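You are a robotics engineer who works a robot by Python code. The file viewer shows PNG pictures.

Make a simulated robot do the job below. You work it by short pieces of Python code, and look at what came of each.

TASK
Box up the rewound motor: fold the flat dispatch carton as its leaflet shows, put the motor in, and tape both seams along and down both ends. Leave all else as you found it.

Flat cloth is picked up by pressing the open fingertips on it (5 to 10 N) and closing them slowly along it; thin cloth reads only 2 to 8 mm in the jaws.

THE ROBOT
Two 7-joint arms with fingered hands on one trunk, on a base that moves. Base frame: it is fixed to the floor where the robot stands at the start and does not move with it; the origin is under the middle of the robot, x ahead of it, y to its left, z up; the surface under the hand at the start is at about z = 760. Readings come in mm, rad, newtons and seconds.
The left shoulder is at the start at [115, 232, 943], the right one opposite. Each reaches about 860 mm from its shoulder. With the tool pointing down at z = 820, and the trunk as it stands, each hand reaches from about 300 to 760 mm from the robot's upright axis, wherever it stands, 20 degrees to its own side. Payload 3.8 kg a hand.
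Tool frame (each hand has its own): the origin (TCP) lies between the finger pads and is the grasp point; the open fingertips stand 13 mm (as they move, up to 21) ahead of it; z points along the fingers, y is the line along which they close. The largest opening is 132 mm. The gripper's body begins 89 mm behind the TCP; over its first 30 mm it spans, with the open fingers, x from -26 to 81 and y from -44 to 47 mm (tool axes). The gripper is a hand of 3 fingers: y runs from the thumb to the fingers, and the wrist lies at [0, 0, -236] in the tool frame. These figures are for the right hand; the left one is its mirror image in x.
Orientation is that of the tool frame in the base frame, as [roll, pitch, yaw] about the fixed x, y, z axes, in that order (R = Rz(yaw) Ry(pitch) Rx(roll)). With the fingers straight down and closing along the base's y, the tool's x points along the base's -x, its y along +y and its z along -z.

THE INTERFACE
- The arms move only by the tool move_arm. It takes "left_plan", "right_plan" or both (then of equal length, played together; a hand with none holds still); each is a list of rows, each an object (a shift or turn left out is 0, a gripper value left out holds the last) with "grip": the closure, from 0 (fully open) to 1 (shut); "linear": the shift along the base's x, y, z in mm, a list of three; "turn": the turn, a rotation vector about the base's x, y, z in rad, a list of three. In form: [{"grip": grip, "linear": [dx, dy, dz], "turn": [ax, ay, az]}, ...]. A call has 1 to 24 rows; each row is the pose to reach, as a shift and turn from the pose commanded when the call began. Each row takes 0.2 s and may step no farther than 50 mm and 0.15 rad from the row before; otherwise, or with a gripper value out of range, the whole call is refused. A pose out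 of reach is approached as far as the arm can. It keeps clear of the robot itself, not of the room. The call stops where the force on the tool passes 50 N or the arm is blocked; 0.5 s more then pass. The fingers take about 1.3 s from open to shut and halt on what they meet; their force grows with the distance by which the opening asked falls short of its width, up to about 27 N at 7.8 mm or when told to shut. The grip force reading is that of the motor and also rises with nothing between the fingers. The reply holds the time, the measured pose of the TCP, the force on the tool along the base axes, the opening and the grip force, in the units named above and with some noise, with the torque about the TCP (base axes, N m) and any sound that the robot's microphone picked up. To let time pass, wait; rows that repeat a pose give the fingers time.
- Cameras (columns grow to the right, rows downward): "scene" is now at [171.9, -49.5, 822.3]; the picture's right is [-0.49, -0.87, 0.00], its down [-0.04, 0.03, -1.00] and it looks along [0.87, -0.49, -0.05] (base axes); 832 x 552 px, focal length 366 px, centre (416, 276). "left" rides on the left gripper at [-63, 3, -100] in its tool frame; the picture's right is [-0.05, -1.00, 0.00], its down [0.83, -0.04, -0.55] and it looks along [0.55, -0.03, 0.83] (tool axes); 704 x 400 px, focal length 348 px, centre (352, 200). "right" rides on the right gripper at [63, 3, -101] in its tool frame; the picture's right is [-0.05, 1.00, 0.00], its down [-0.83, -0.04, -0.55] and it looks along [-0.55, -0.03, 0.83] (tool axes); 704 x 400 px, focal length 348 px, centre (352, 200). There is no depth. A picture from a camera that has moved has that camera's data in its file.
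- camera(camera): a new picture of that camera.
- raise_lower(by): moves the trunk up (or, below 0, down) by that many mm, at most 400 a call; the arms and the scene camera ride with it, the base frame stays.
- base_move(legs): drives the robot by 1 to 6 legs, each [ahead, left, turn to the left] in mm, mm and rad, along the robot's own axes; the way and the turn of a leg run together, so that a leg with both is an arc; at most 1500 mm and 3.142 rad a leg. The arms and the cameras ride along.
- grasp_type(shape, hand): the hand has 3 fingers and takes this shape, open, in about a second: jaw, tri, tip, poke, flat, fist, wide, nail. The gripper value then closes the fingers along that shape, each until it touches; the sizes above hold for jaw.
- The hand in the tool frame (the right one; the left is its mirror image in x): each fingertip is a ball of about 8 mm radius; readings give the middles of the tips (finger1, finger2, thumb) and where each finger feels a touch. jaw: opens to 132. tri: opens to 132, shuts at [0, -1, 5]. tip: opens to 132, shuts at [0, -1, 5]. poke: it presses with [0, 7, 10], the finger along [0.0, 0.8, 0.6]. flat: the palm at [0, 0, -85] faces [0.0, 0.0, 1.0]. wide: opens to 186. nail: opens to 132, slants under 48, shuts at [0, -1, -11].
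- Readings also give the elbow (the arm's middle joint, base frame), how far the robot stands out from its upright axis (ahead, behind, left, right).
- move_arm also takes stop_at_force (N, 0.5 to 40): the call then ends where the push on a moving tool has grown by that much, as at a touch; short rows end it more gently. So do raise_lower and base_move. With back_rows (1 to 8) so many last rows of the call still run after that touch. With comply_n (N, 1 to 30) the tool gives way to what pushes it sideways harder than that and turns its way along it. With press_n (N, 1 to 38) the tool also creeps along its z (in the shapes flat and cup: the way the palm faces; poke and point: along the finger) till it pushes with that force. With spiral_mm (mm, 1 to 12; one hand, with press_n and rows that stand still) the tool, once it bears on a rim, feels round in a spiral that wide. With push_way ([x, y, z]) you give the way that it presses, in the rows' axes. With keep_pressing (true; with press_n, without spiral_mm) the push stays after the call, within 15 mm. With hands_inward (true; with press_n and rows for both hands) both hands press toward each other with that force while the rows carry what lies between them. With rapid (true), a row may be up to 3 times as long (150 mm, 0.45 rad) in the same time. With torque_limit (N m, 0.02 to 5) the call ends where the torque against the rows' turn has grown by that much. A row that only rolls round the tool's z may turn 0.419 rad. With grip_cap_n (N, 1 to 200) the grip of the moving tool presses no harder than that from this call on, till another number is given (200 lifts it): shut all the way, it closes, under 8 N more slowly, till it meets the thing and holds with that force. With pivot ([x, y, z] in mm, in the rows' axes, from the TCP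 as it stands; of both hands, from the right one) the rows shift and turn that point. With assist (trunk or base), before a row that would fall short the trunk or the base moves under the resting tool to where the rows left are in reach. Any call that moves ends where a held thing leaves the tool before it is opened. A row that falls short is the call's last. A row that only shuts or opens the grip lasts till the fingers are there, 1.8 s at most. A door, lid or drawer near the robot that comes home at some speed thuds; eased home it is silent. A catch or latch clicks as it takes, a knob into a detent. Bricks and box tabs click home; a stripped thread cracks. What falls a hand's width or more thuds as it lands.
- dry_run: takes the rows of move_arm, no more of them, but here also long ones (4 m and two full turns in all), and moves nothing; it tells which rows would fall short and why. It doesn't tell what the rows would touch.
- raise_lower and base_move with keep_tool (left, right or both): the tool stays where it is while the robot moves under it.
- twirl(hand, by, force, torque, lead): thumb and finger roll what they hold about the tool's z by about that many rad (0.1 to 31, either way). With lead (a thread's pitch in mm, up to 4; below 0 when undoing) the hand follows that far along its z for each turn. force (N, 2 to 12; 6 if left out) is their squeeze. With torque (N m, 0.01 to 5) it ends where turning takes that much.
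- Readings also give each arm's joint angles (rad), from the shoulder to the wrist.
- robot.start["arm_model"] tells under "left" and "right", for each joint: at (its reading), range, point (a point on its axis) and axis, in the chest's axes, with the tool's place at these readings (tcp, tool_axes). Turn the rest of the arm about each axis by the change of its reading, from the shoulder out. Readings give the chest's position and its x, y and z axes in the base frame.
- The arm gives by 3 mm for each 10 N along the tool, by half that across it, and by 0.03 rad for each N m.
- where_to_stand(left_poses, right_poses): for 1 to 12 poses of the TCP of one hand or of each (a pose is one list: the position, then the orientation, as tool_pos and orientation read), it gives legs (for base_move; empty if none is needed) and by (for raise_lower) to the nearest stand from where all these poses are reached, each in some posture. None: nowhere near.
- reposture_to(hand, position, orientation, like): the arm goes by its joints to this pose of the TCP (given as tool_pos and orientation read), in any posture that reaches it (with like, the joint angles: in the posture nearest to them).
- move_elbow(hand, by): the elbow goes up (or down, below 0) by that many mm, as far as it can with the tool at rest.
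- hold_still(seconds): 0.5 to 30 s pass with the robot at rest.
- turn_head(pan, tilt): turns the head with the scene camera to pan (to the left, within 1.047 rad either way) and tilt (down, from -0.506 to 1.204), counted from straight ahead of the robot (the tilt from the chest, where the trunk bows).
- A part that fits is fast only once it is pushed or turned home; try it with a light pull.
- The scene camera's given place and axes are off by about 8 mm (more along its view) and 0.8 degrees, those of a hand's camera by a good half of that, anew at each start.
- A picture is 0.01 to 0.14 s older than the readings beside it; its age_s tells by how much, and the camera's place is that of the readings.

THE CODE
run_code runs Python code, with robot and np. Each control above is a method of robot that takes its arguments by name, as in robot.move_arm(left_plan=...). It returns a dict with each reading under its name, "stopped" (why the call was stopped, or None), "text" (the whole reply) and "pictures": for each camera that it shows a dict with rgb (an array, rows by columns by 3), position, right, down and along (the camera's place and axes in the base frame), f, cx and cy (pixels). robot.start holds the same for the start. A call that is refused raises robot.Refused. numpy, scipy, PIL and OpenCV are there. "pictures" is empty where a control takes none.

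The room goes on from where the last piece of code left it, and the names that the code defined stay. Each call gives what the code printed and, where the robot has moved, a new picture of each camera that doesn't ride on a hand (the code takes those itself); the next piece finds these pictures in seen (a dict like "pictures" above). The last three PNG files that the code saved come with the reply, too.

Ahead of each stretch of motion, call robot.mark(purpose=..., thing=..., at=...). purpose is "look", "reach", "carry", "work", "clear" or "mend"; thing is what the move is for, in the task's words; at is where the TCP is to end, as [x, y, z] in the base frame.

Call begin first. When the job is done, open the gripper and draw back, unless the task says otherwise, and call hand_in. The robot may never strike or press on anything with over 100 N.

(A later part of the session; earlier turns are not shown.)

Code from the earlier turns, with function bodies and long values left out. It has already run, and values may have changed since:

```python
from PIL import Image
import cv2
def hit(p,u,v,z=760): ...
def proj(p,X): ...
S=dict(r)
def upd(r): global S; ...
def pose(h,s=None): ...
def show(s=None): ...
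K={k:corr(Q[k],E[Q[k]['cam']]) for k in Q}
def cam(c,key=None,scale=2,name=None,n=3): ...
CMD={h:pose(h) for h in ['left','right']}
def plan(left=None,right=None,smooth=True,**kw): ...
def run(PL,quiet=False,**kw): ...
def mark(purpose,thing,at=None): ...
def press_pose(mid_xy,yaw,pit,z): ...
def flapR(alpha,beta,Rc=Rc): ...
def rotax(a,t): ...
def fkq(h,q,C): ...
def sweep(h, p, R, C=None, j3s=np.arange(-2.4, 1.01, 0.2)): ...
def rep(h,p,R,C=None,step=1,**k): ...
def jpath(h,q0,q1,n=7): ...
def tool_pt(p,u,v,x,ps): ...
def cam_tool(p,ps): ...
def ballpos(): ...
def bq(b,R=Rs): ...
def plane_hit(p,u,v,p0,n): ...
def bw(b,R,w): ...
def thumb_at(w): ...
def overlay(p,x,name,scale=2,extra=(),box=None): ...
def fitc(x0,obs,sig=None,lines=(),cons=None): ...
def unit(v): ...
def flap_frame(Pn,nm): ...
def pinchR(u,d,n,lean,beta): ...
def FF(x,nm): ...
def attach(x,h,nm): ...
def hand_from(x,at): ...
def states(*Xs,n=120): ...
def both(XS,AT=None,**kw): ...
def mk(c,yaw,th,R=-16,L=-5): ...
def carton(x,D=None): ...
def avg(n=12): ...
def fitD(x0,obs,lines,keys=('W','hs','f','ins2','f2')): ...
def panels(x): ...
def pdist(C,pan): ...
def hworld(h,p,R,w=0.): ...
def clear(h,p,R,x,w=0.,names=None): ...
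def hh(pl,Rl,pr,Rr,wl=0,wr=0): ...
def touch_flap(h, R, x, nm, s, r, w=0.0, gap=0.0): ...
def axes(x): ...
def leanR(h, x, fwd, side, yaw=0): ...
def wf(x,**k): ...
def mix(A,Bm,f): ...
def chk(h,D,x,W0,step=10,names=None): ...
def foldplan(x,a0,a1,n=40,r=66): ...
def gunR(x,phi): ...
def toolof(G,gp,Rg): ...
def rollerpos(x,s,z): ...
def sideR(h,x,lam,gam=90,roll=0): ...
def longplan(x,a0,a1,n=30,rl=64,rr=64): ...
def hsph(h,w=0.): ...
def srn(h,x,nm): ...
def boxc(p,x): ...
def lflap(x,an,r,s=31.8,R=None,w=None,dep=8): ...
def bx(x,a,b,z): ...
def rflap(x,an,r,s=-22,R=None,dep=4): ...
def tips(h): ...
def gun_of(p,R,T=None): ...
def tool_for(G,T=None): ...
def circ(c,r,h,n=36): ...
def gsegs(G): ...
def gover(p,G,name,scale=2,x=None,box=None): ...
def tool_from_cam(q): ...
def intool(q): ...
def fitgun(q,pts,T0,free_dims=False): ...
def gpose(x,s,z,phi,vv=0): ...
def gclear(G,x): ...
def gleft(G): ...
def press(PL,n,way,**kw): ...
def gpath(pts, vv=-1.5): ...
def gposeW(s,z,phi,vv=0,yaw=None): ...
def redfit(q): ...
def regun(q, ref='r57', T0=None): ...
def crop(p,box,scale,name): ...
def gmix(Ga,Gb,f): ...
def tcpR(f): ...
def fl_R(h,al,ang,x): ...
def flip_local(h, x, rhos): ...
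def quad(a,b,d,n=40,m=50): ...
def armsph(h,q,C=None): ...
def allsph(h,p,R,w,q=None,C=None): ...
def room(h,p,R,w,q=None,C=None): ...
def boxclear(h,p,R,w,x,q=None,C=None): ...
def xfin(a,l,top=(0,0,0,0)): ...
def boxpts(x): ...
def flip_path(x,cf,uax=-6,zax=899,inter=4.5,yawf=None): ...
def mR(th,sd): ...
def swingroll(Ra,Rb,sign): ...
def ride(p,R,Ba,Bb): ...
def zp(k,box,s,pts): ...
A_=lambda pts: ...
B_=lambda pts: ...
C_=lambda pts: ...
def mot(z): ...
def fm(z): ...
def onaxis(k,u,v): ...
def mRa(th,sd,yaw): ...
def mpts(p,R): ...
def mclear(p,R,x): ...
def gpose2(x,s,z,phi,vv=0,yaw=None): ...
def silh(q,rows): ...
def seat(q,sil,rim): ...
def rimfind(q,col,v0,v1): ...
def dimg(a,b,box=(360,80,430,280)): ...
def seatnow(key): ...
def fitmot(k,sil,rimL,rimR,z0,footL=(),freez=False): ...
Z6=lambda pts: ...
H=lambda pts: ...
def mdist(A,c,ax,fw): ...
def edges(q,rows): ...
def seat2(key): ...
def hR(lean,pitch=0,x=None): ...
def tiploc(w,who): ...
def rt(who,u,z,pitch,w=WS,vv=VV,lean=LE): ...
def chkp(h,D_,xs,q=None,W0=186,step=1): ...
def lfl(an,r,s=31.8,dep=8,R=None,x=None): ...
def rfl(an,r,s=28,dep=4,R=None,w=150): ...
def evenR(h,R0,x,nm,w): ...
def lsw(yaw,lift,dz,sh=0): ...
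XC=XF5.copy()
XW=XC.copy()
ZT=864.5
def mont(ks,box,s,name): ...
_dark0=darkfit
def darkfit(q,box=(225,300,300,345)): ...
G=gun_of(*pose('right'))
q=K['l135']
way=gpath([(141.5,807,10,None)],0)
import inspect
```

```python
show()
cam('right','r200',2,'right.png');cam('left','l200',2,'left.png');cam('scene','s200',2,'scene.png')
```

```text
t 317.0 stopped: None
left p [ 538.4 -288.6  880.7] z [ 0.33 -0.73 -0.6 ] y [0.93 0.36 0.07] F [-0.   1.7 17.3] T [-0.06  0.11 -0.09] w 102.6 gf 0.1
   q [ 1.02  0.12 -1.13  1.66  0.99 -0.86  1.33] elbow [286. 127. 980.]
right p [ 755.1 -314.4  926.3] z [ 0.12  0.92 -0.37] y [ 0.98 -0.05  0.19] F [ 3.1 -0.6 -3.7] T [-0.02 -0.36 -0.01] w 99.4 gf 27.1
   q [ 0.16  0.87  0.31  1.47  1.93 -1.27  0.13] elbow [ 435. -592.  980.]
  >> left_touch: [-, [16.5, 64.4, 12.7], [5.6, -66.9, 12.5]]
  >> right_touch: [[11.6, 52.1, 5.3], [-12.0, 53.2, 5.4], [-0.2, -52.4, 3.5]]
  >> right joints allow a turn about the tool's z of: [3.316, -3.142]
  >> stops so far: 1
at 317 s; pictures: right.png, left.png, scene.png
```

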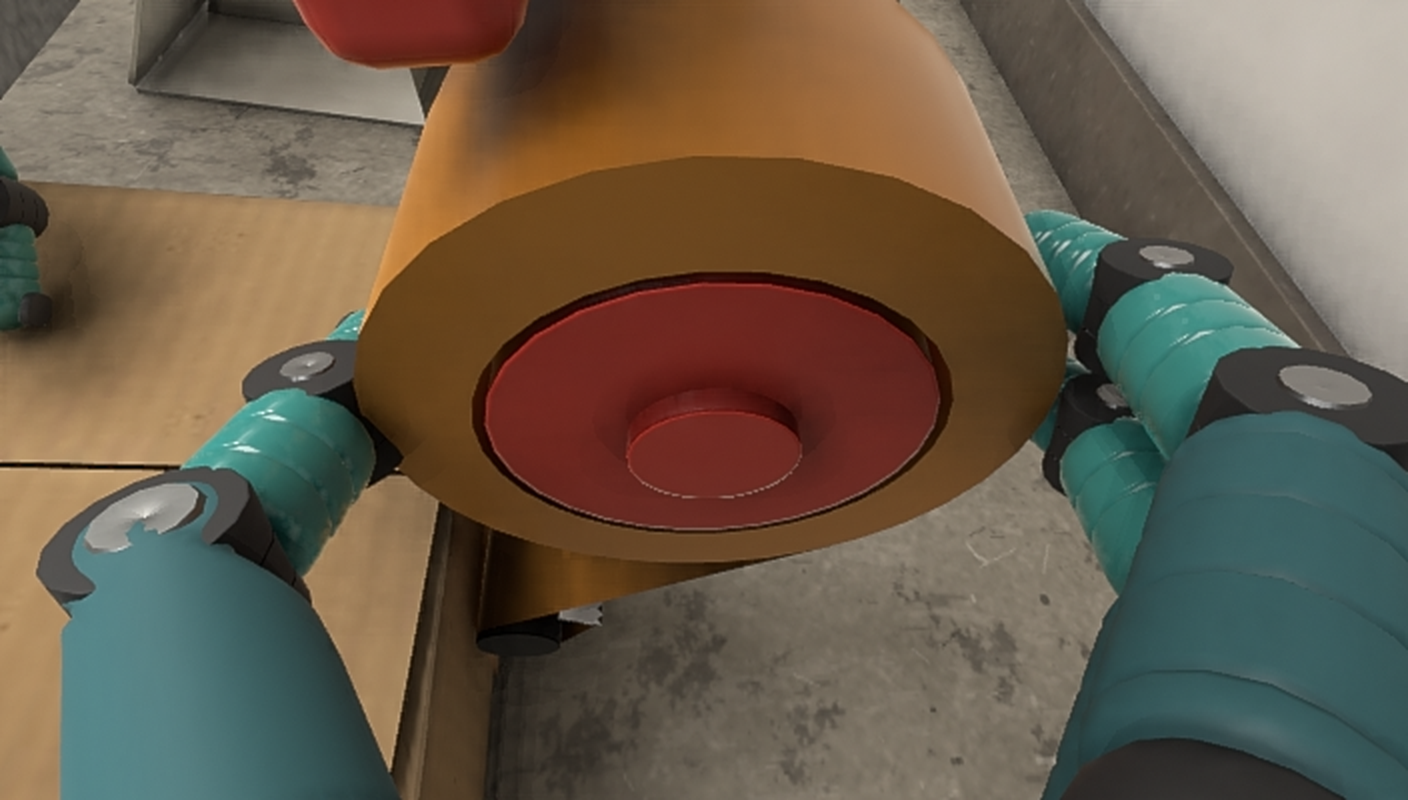

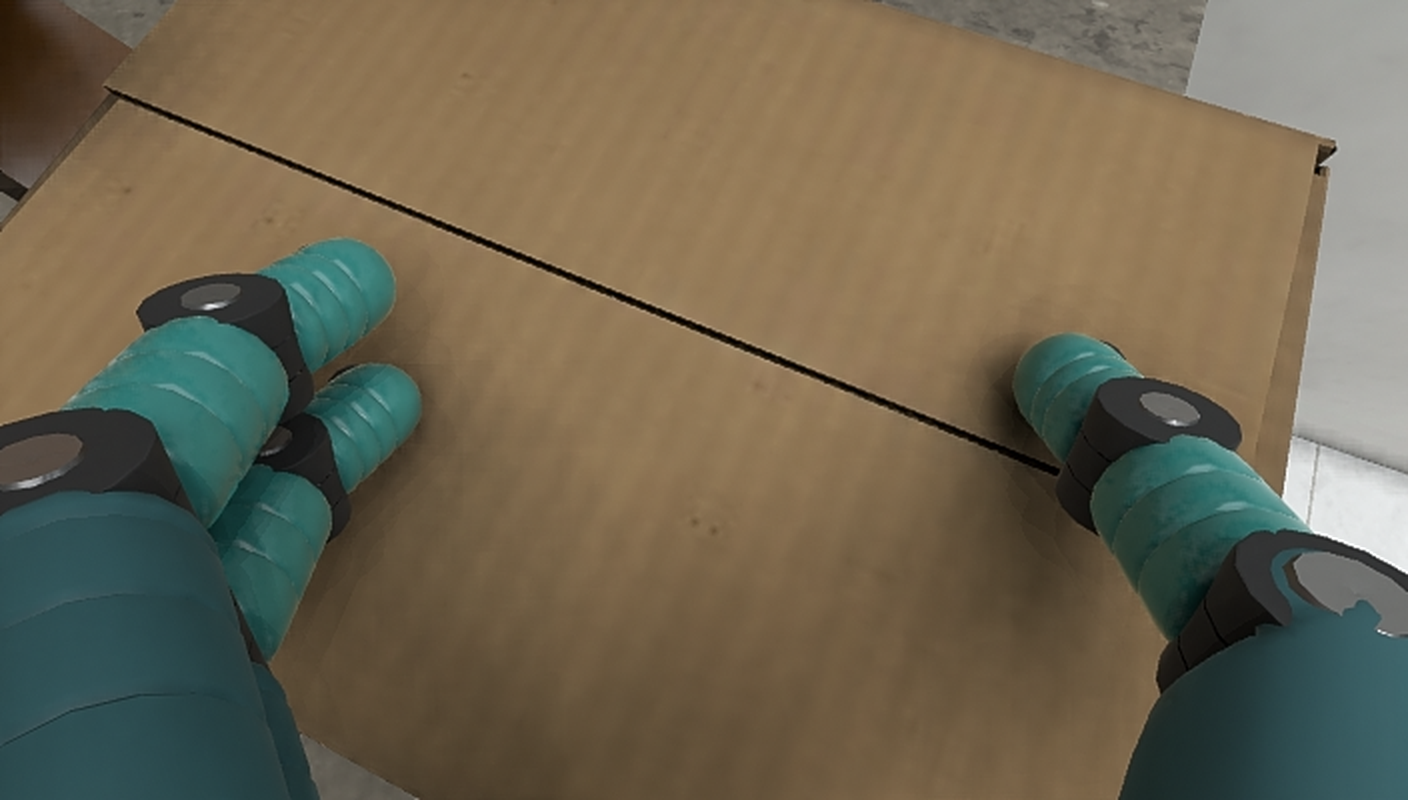

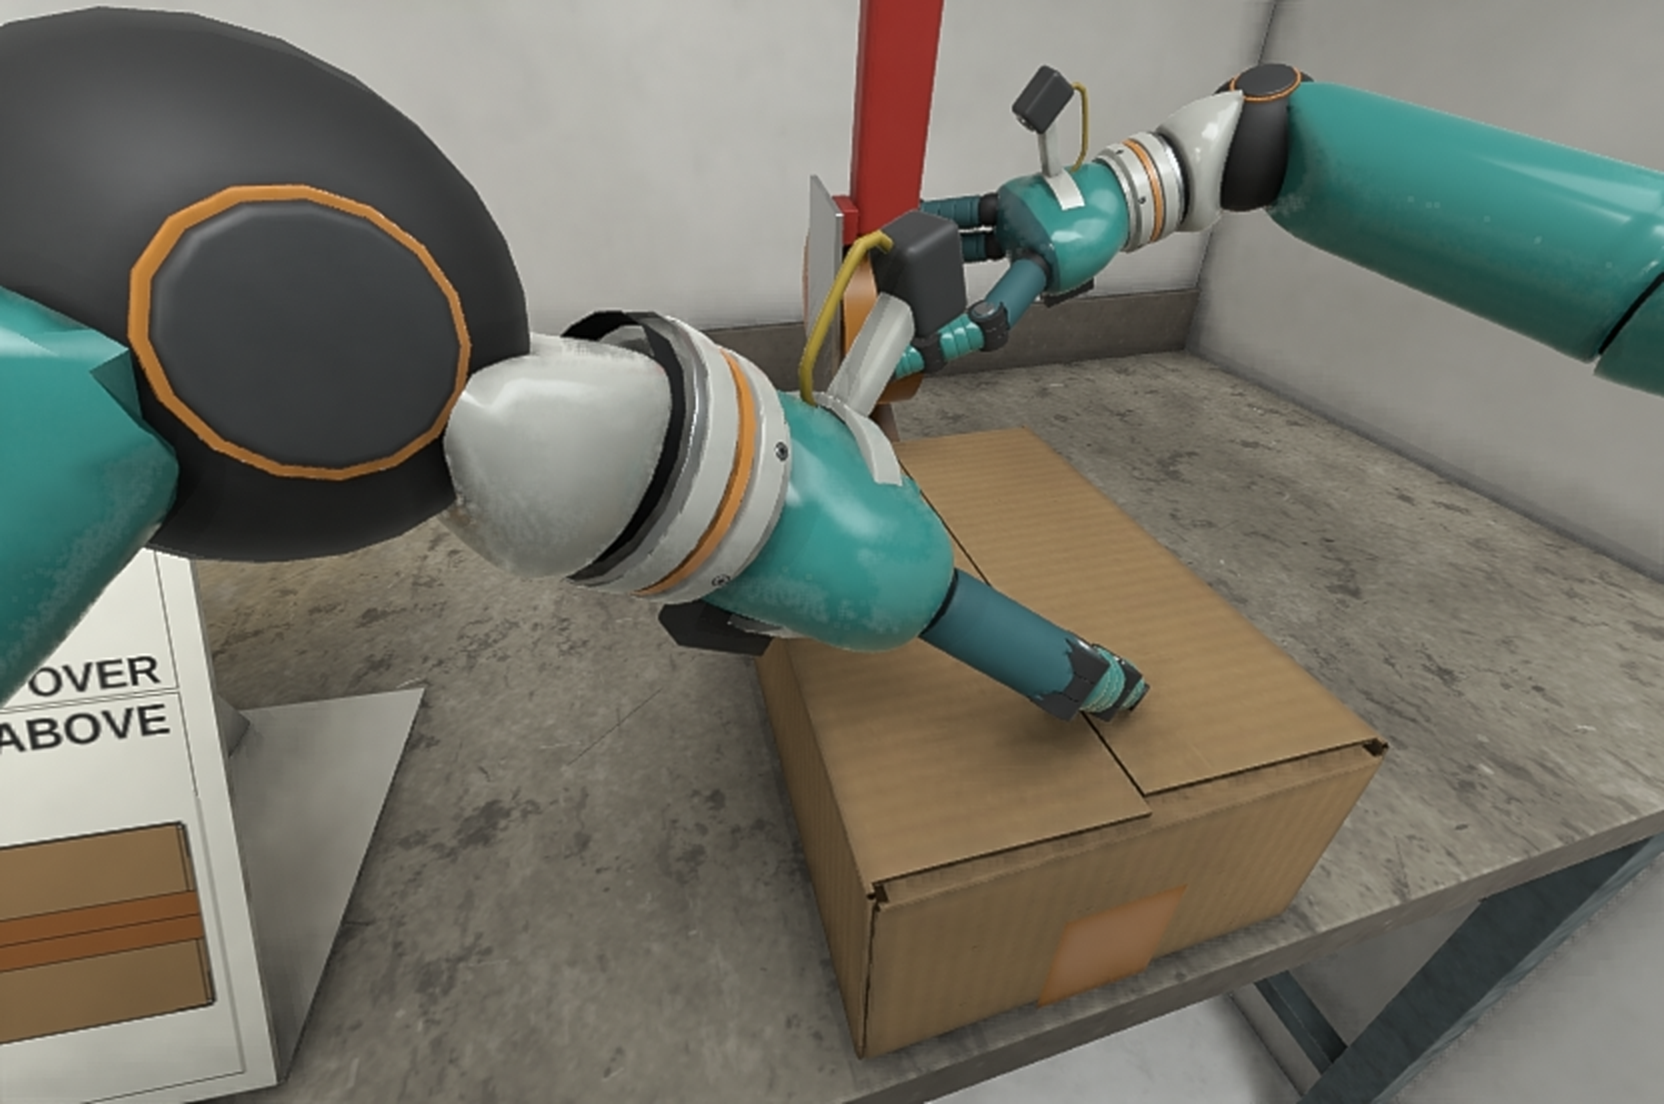

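```python
print(gun_of(*CMD['right'])[0], boxc(gun_of(*CMD['right'])[0],XC))
wp=gpath([(138.0,807,10,None)],0)
mark('work','tape gun: press the tape end on the far wall',wp[-1][0])
PL={'right':[wp[0]]*3}
r=run(PL)
print(boxc(gun_of(*pose('right'))[0],XC))
```

```text
[ 709.793 -307.83   807.   ] [141.5  -0.  807. ]
t 317.7 stopped: None
left p [ 538.2 -288.5  880.9] z [ 0.33 -0.73 -0.6 ] y [0.93 0.36 0.07] F [-2.3  2.8 17.4] T [-0.08  0.09 -0.09] w 103.4 gf 0.0
   q [ 1.02  0.12 -1.13  1.66  1.   -0.86  1.33] elbow [286. 127. 980.]
right p [ 752.8 -314.1  926.3] z [ 0.12  0.92 -0.37] y [ 0.98 -0.05  0.2 ] F [ 5.9  0.7 -3.3] T [-0.02 -0.7   0.03] w 99.4 gf 27.1
   q [ 0.15  0.87  0.31  1.49  1.93 -1.26  0.13] elbow [ 434. -596.  977.]
  >> left_mean force: [-0.88, 3.36, 17.26]
  >> left_touch: [-, [16.1, 64.1, 13.0], [4.8, -67.5, 14.1]]
  >> right_mean force: [5.41, -1.74, -3.84]
  >> right_touch: [[11.4, 52.6, 4.8], [-12.0, 52.6, 5.0], [0.7, -52.6, 4.4]]
  >> right joints allow a turn about the tool's z of: [3.316, -3.142]
  >> heard: rip
  >> stops so far: 1
[144.6   1.2 808.4]
at 318 s; pictures: scene
```

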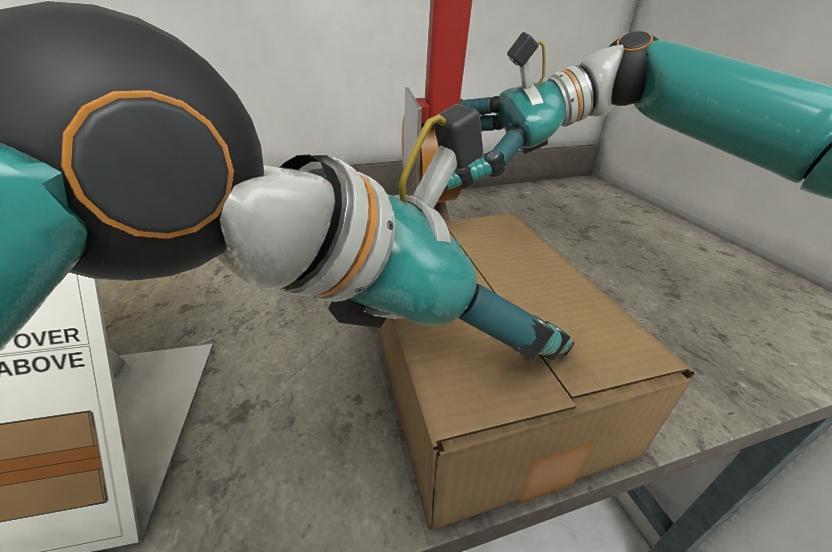

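```python
wp=gpath([(137.3,815,10,None),(137.3,856,10,None)],0)
mark('work','tape gun: roll the tape up the far wall',wp[-1][0])
PL=plan(right=wp,v=8,smooth=False)
print(len(PL['right']))
r=run(PL)
print(boxc(gun_of(*pose('right'))[0],XC))
q=cam('right','r201',2,'right.png');q2=cam('left','l201',2,'left.png')
```

```text
8
t 319.8 stopped: None
left p [ 538.3 -288.3  881. ] z [ 0.33 -0.73 -0.6 ] y [0.93 0.37 0.07] F [-2.2  2.7 17.6] T [-0.03  0.07 -0.07] w 103.5 gf 0.0
   q [ 1.02  0.12 -1.13  1.66  0.99 -0.86  1.33] elbow [288. 123. 979.]
right p [ 752.8 -314.8  974.4] z [ 0.13  0.92 -0.37] y [ 0.98 -0.05  0.21] F [ 5.3  1.  -4.3] T [-0.02 -0.74  0.03] w 99.4 gf 28.0
   q [ 0.15  0.93  0.36  1.57  1.95 -1.27  0.24] elbow [ 440. -607.  996.]
  >> left_touch: [-, [16.0, 64.6, 14.3], [5.5, -67.8, 13.2]]
  >> right_touch: [[10.1, 53.2, 5.5], [-12.0, 53.3, 5.0], [0.4, -51.8, 3.8]]
  >> right joints allow a turn about the tool's z of: [3.142, -3.316]
  >> heard: snap, rip
  >> stops so far: 1
[145.4   0.6 856.2]
at 320 s; pictures: scene, right.png, left.png
```

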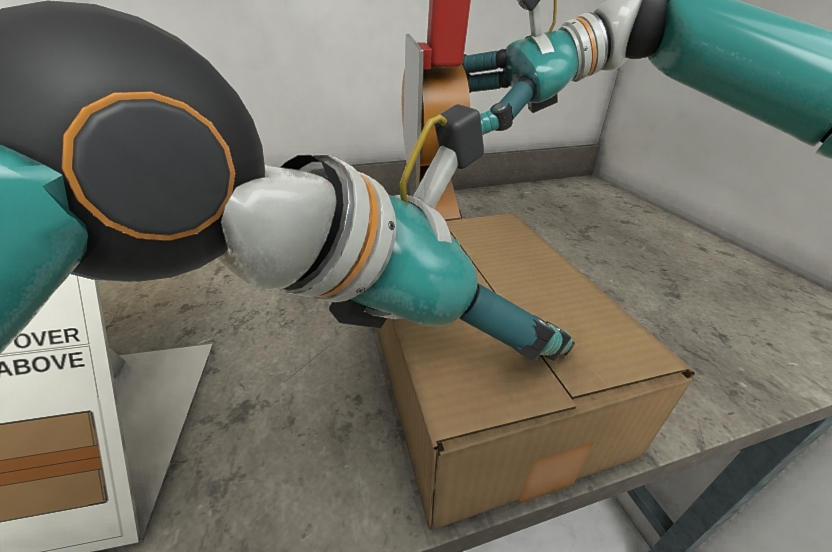

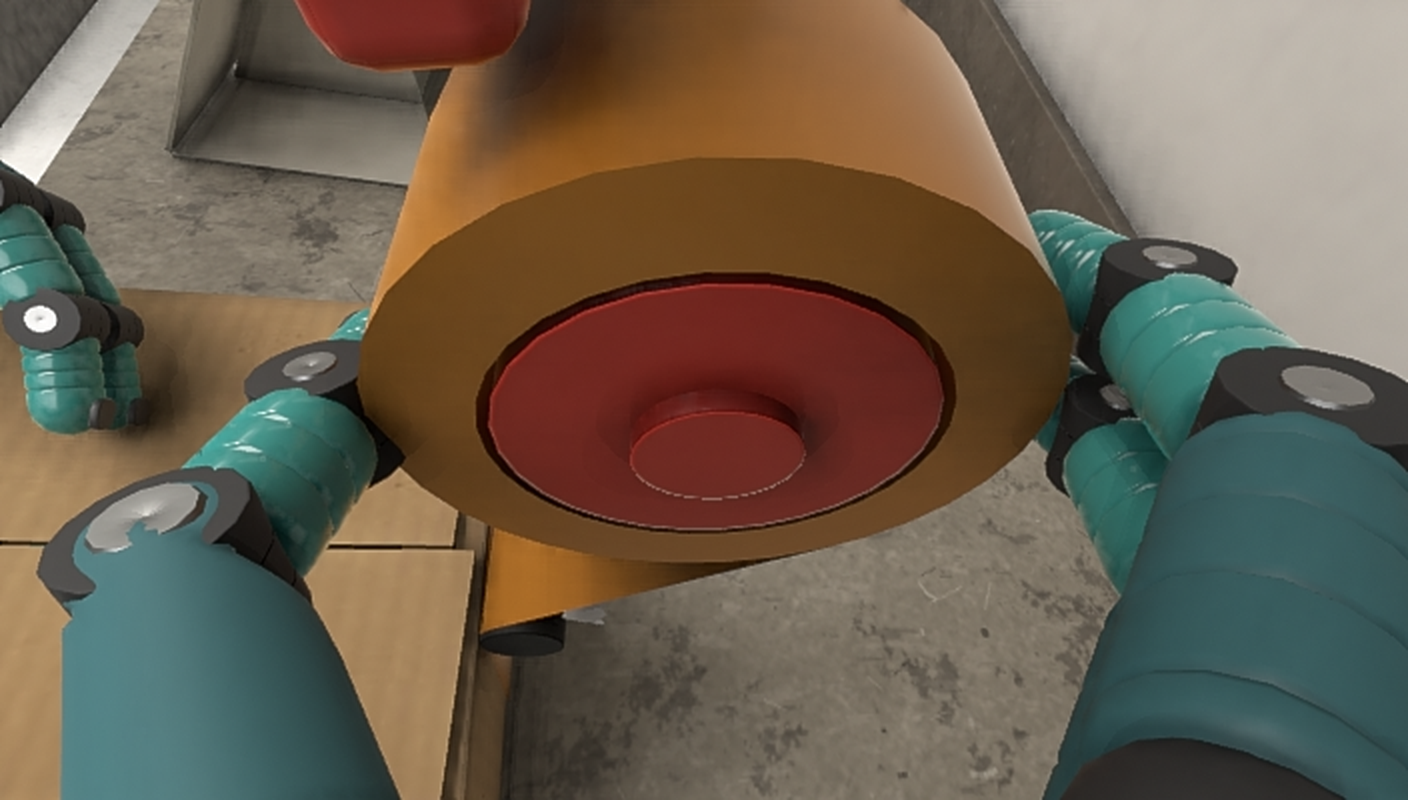

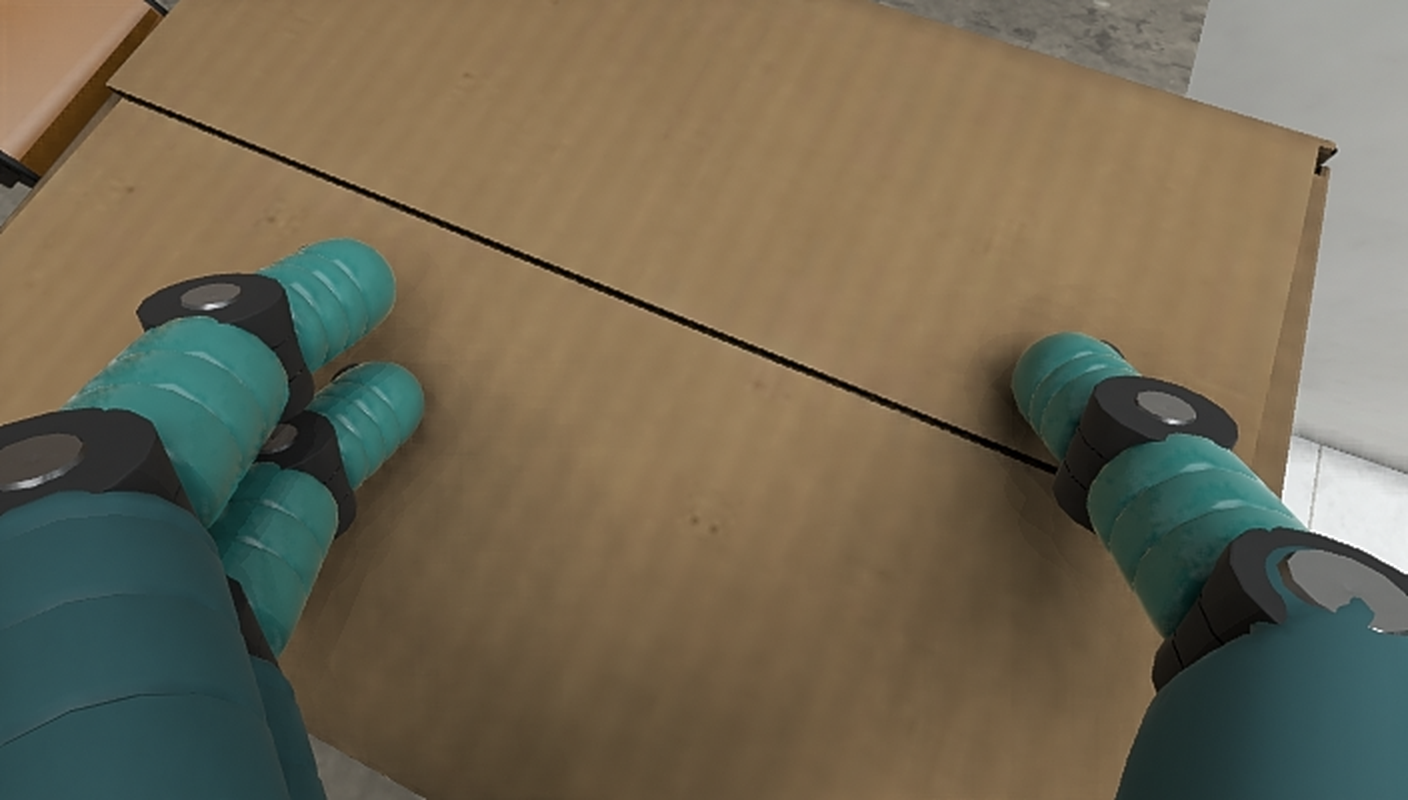

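```python
def zz(q,box,name,s=8,g=1.0):
    im=Image.fromarray((255*(q['rgb']/255.)**g).astype(np.uint8)).crop(box);im.resize((im.width*s,im.height*s),Image.LANCZOS).save(name)
q=cam('right','r201',2,False,n=8);q2=cam('left','l201',2,False,n=8)
zz(K['r201'],(200,240,340,400),'a.png',7,0.7);zz(K['r200'],(180,240,320,400),'b.png',7,0.7);zz(K['l201'],(0,0,120,130),'c.png',8,0.7)
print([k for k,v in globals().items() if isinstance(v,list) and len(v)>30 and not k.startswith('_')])
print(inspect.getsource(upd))
print(boxc(K['r201']['position'],XC))
```

```text
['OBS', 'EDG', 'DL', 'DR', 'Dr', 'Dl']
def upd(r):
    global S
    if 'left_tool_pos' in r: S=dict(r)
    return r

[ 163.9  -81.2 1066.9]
at 320 s; pictures: a.png, b.png, c.png
```

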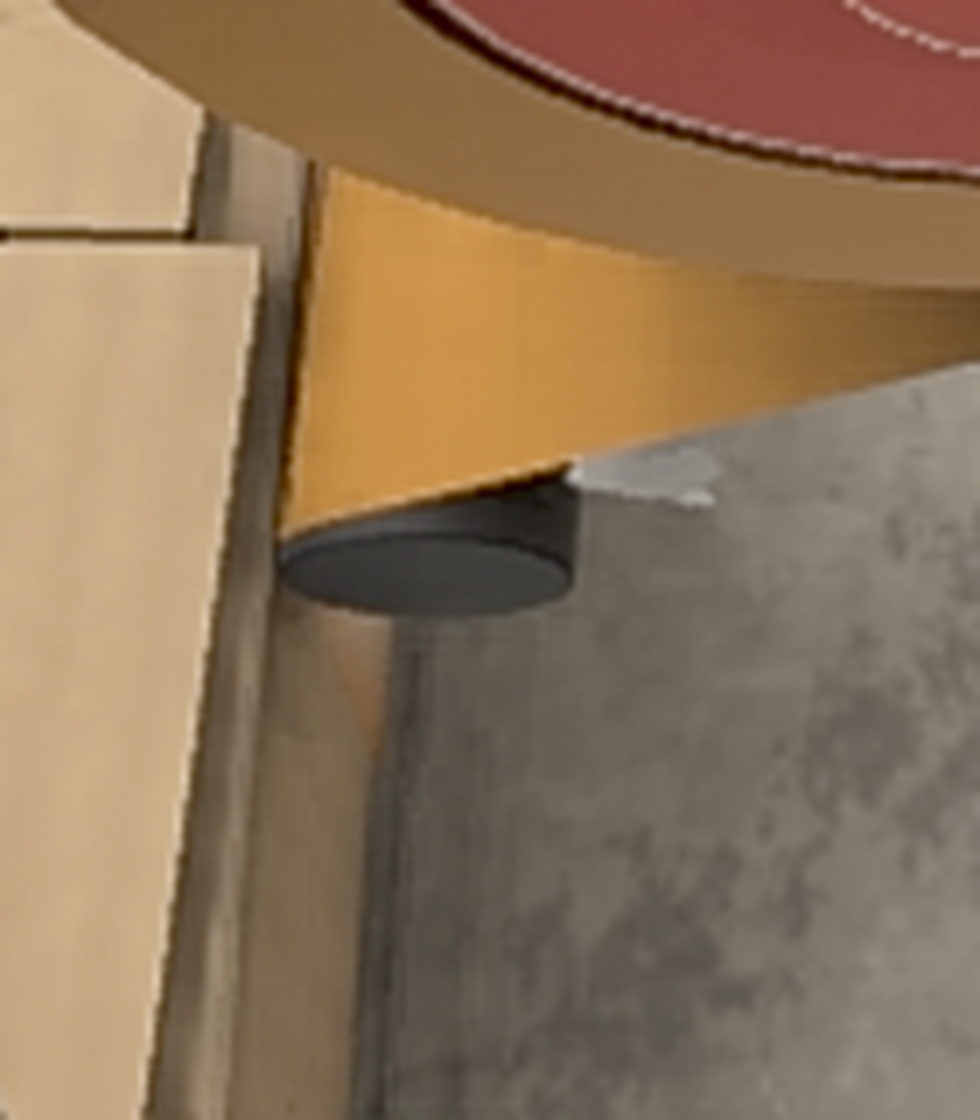

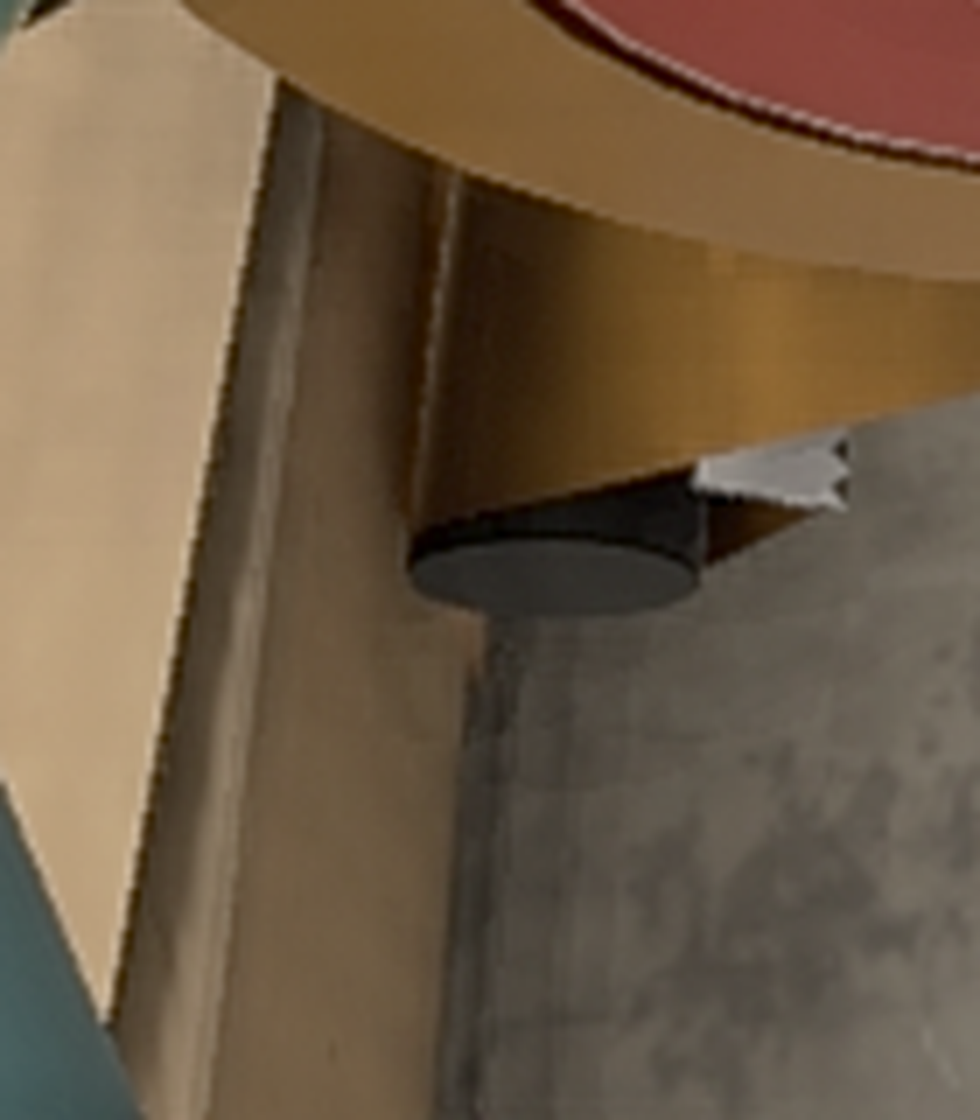

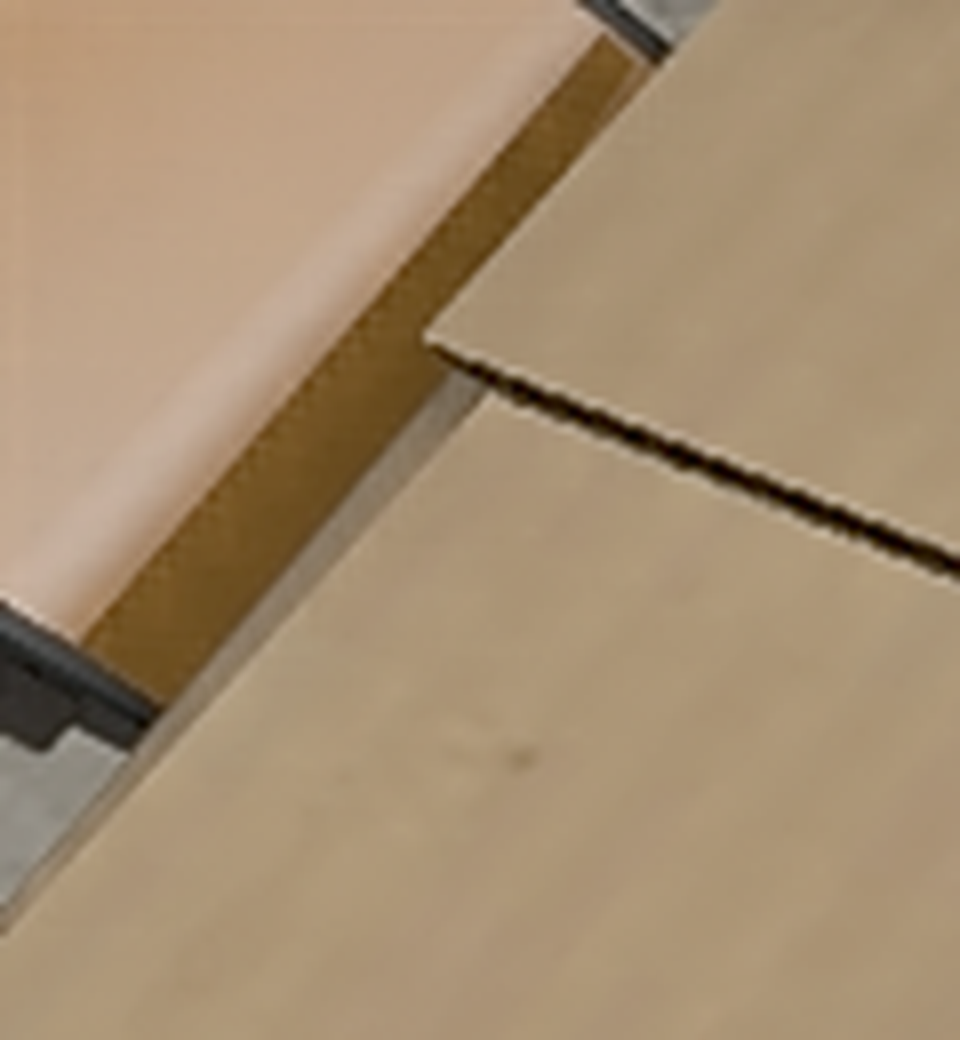

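```python
def wallview(q,uu,name,vr=(-70,50),zr=(750,875),s=8,x=None,g=0.7):
    x=XW if x is None else x
    vs=np.arange(vr[0],vr[1],1/s);zs=np.arange(zr[1],zr[0],-1/s);V,Z=np.meshgrid(vs,zs)
    u,v,k=axes(x);P=np.array([x[0],x[1],0])+uu*u+V[...,None]*v+Z[...,None]*k
    uv=proj(q,P.reshape(-1,3)).reshape(*V.shape,2).astype(np.float32)
    im=cv2.remap(q['rgb'],uv[...,0],uv[...,1],cv2.INTER_CUBIC);im=(255*(im/255.)**g).astype(np.uint8)
    for z in range(760,871,10):
        y=int((zr[1]-z)*s);cv2.line(im,(0,y),(15,y),(0,255,255),1);cv2.putText(im,str(z),(18,y+5),0,0.5,(0,255,255),1)
    for v_ in range(-60,60,10):
        xx=int((v_-vr[0])*s);cv2.line(im,(xx,0),(xx,15),(0,255,255),1);cv2.putText(im,str(v_),(xx-10,30),0,0.5,(0,255,255),1)
    Image.fromarray(im).save(name)
wallview(K['r201'],133,'a.png');wallview(K['r200'],133,'b.png')
for z in [760,780,800,820,840,860]: print(z,((proj(K['r201'],bx(XW,133,-24,z)[None])[0]-[200,240])*7).round())
```

```text
760 [359. 759.]
780 [345. 720.]
800 [328. 676.]
820 [309. 627.]
840 [287. 569.]
860 [261. 502.]
at 320 s; pictures: a.png, b.png
```

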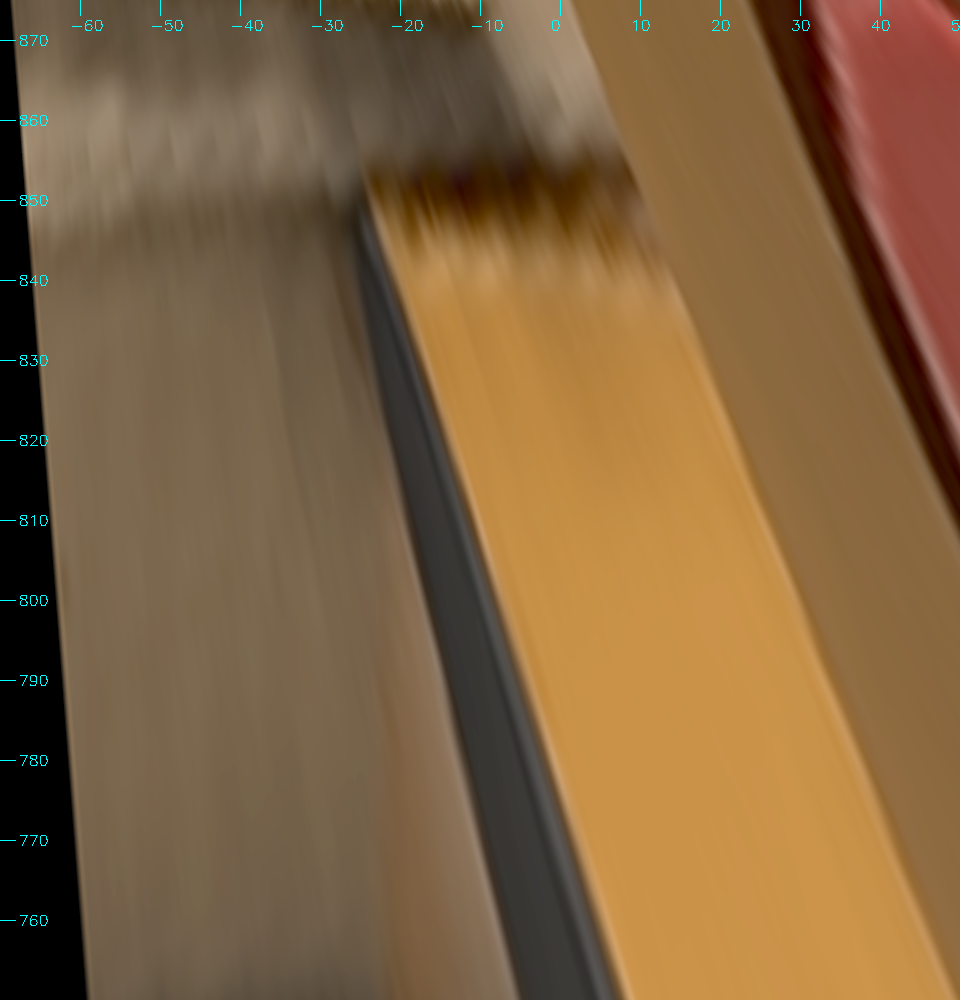

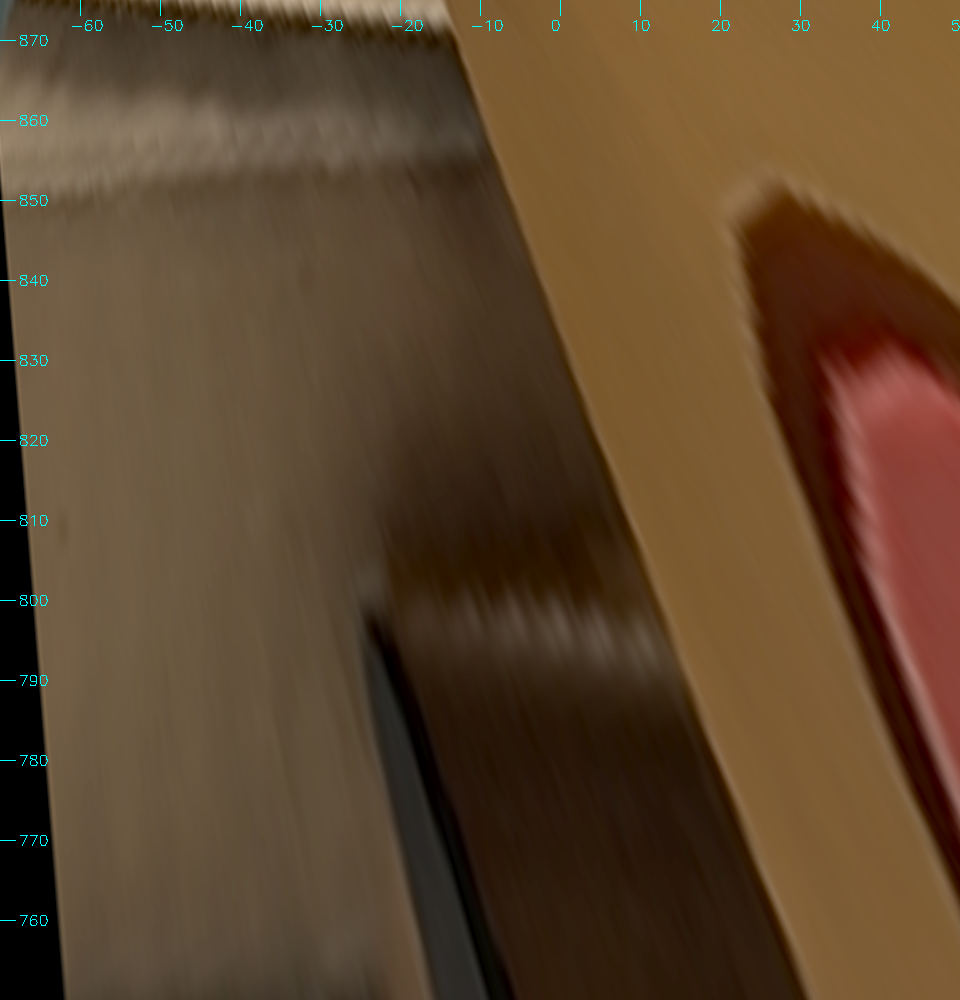

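```python
wp=gpath([(136.5,862,10,None),(135.0,869.5,10,None)],0)
mark('work','tape gun: roll the tape round the far top edge',wp[-1][0])
PL=plan(right=wp,v=5,smooth=True)
print(len(PL['right']))
r=run(PL)
print(boxc(gun_of(*pose('right'))[0],XC))
q=cam('right','r202',2,False,n=8);q2=cam('left','l202',2,False,n=4)
zz(K['r202'],(200,240,340,400),'a.png',7,0.7);wallview(q,133,'b.png');zz(K['l202'],(0,0,120,130),'c.png',8,0.7)
```

```text
5
t 321.2 stopped: None
left p [ 538.2 -288.7  880.7] z [ 0.33 -0.73 -0.6 ] y [0.93 0.37 0.07] F [-2.2  2.3 17.8] T [-0.04  0.    0.03] w 102.7 gf 0.0
   q [ 1.02  0.12 -1.13  1.66  0.98 -0.86  1.33] elbow [287. 125. 977.]
right p [ 747.  -313.8  989.7] z [ 0.12  0.92 -0.37] y [ 0.98 -0.05  0.19] F [ 3.   0.8 -1.9] T [-0.06 -0.25  0.02] w 99.3 gf 27.1
   q [ 0.15  0.95  0.37  1.6   1.96 -1.27  0.29] elbow [ 441. -610. 1001.]
  >> left_touch: [-, [15.3, 64.0, 12.9], [5.5, -66.6, 12.0]]
  >> right_touch: [[12.3, 53.6, 4.6], [-11.6, 53.2, 4.9], [0.1, -52.2, 4.1]]
  >> right joints allow a turn about the tool's z of: [3.142, -3.316]
  >> heard: rip
  >> stops so far: 1
[137.7   1.2 872.2]
at 321 s; pictures: scene, a.png, b.png, c.png
```

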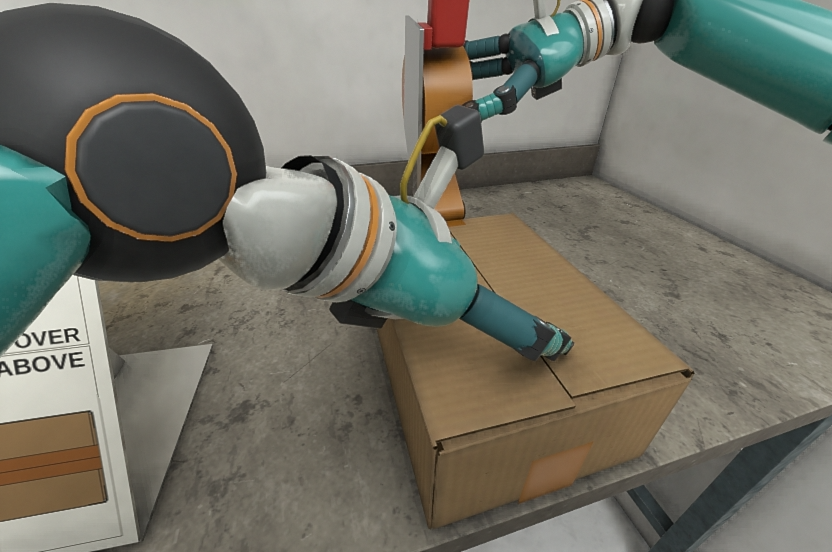

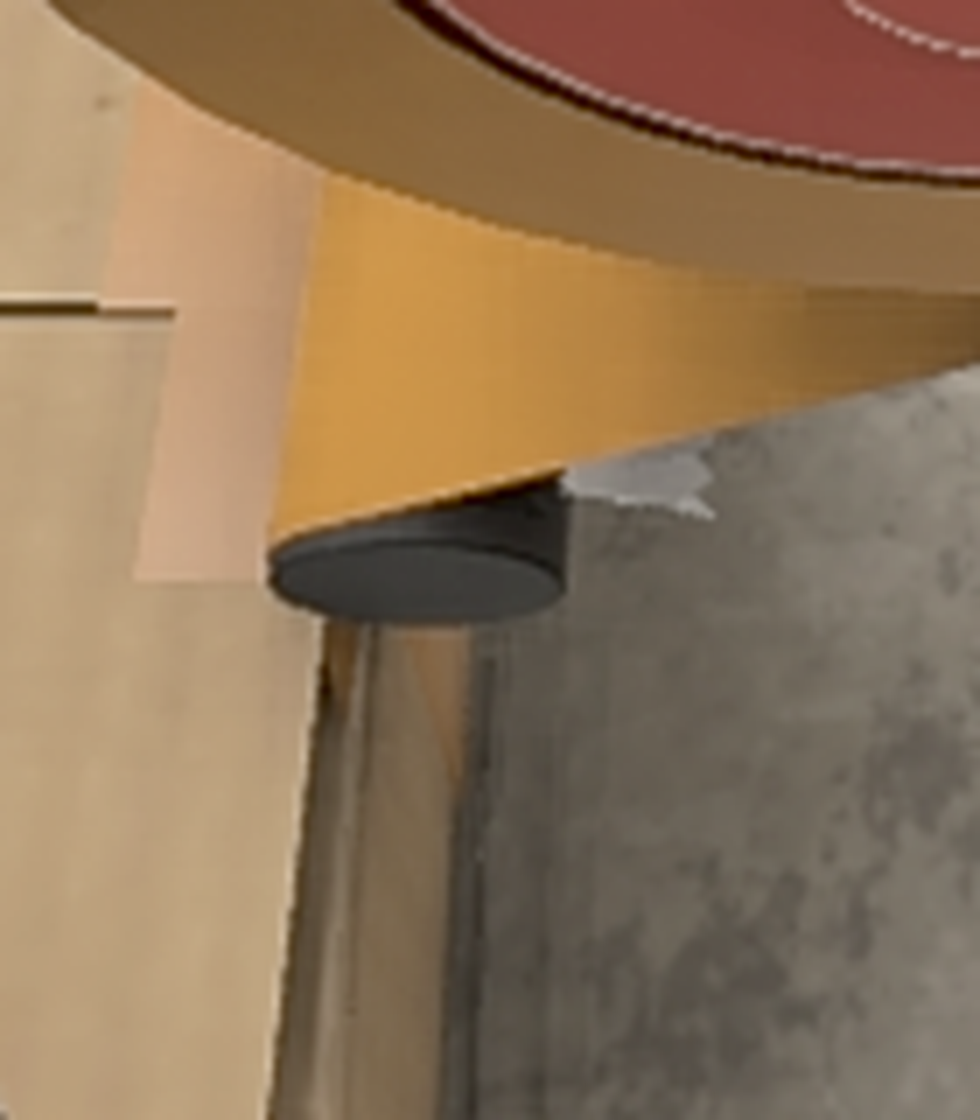

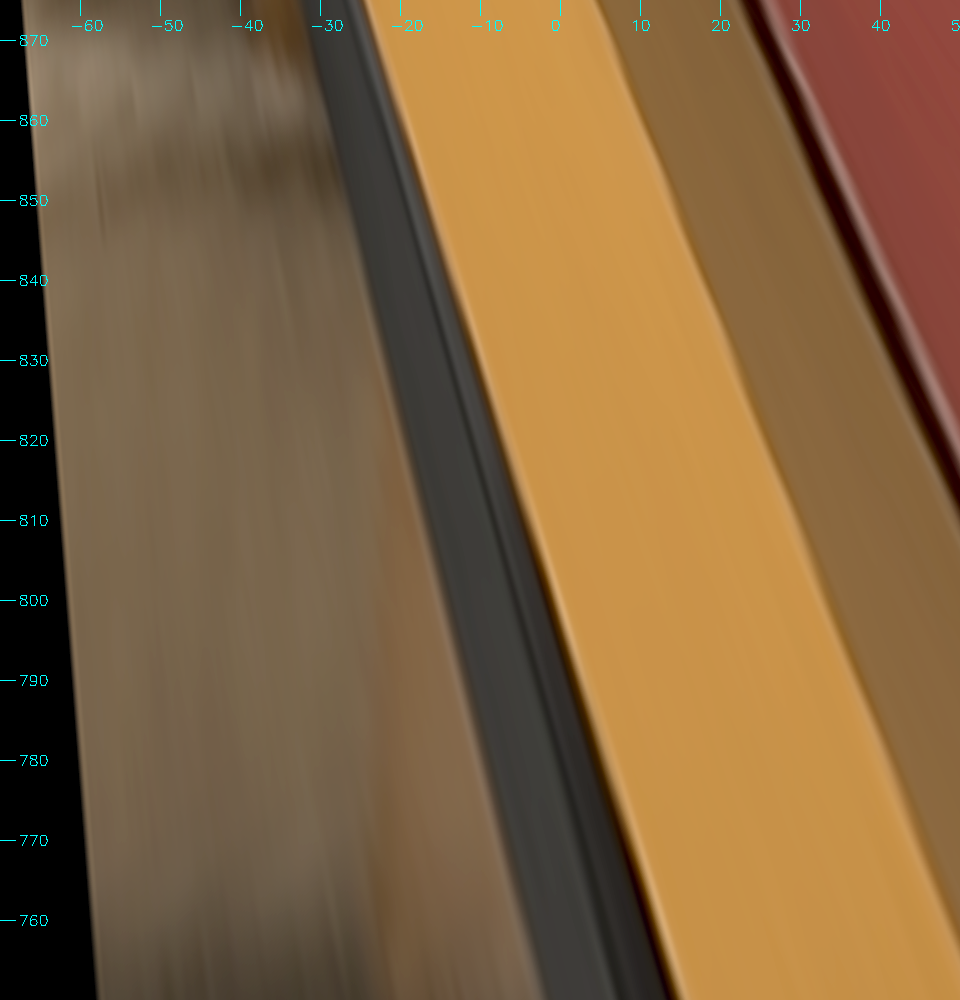

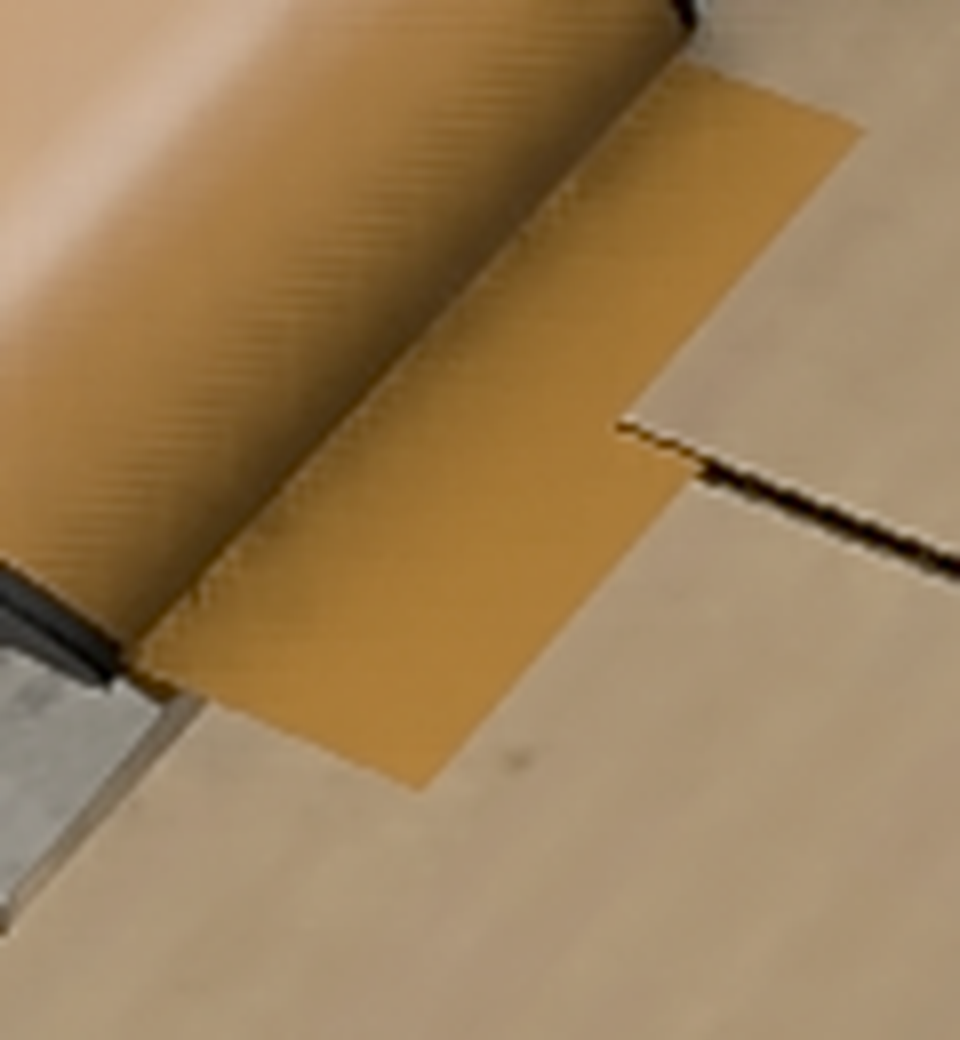

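```python
for s in [120,100,85,70,60]: print(s,gleft(gposeW(s,873,10,0,-1.3)),gclear(gposeW(s,876.5,10,0,-1.3),XC))
wp=gpath([(132,872.3,10,None),(126,872.5,10,-0.3),(116,872.5,10,-0.7)],0)
mark('work','tape gun: roll the tape along the top seam',wp[-1][0])
PL=plan(right=wp,v=6,smooth=True)
print(len(PL['right']))
r=run(PL)
print(boxc(gun_of(*pose('right'))[0],XC))
```

```text
120 71.5 (0.2, 105, 483)
100 51.7 (0.2, 105, 483)
85 37.1 (0.2, 105, 484)
70 22.9 (0.2, 105, 484)
60 14.0 (0.2, 105, 484)
5
t 322.5 stopped: None
left p [ 538.  -288.6  880.8] z [ 0.33 -0.73 -0.6 ] y [0.93 0.36 0.07] F [-0.   2.7 17. ] T [-0.15  0.19 -0.2 ] w 103.2 gf 0.1
   q [ 1.02  0.12 -1.13  1.66  1.   -0.86  1.32] elbow [288. 126. 980.]
right p [ 728.5 -314.8  992. ] z [ 0.13  0.92 -0.37] y [ 0.98 -0.06  0.18] F [ 0.5 -0.9  1.5] T [0.02 0.15 0.02] w 99.3 gf 27.0
   q [ 0.08  0.94  0.4   1.69  1.96 -1.25  0.34] elbow [ 424. -618.  996.]
  >> left_touch: [-, [16.2, 63.8, 13.4], [4.8, -67.2, 13.0]]
  >> right_touch: [[12.1, 54.1, 5.9], [-11.3, 52.7, 5.0], [0.7, -51.3, 4.4]]
  >> right joints allow a turn about the tool's z of: [3.142, -3.316]
  >> stops so far: 1
[117.9   0.8 875. ]
at 323 s; pictures: scene
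```

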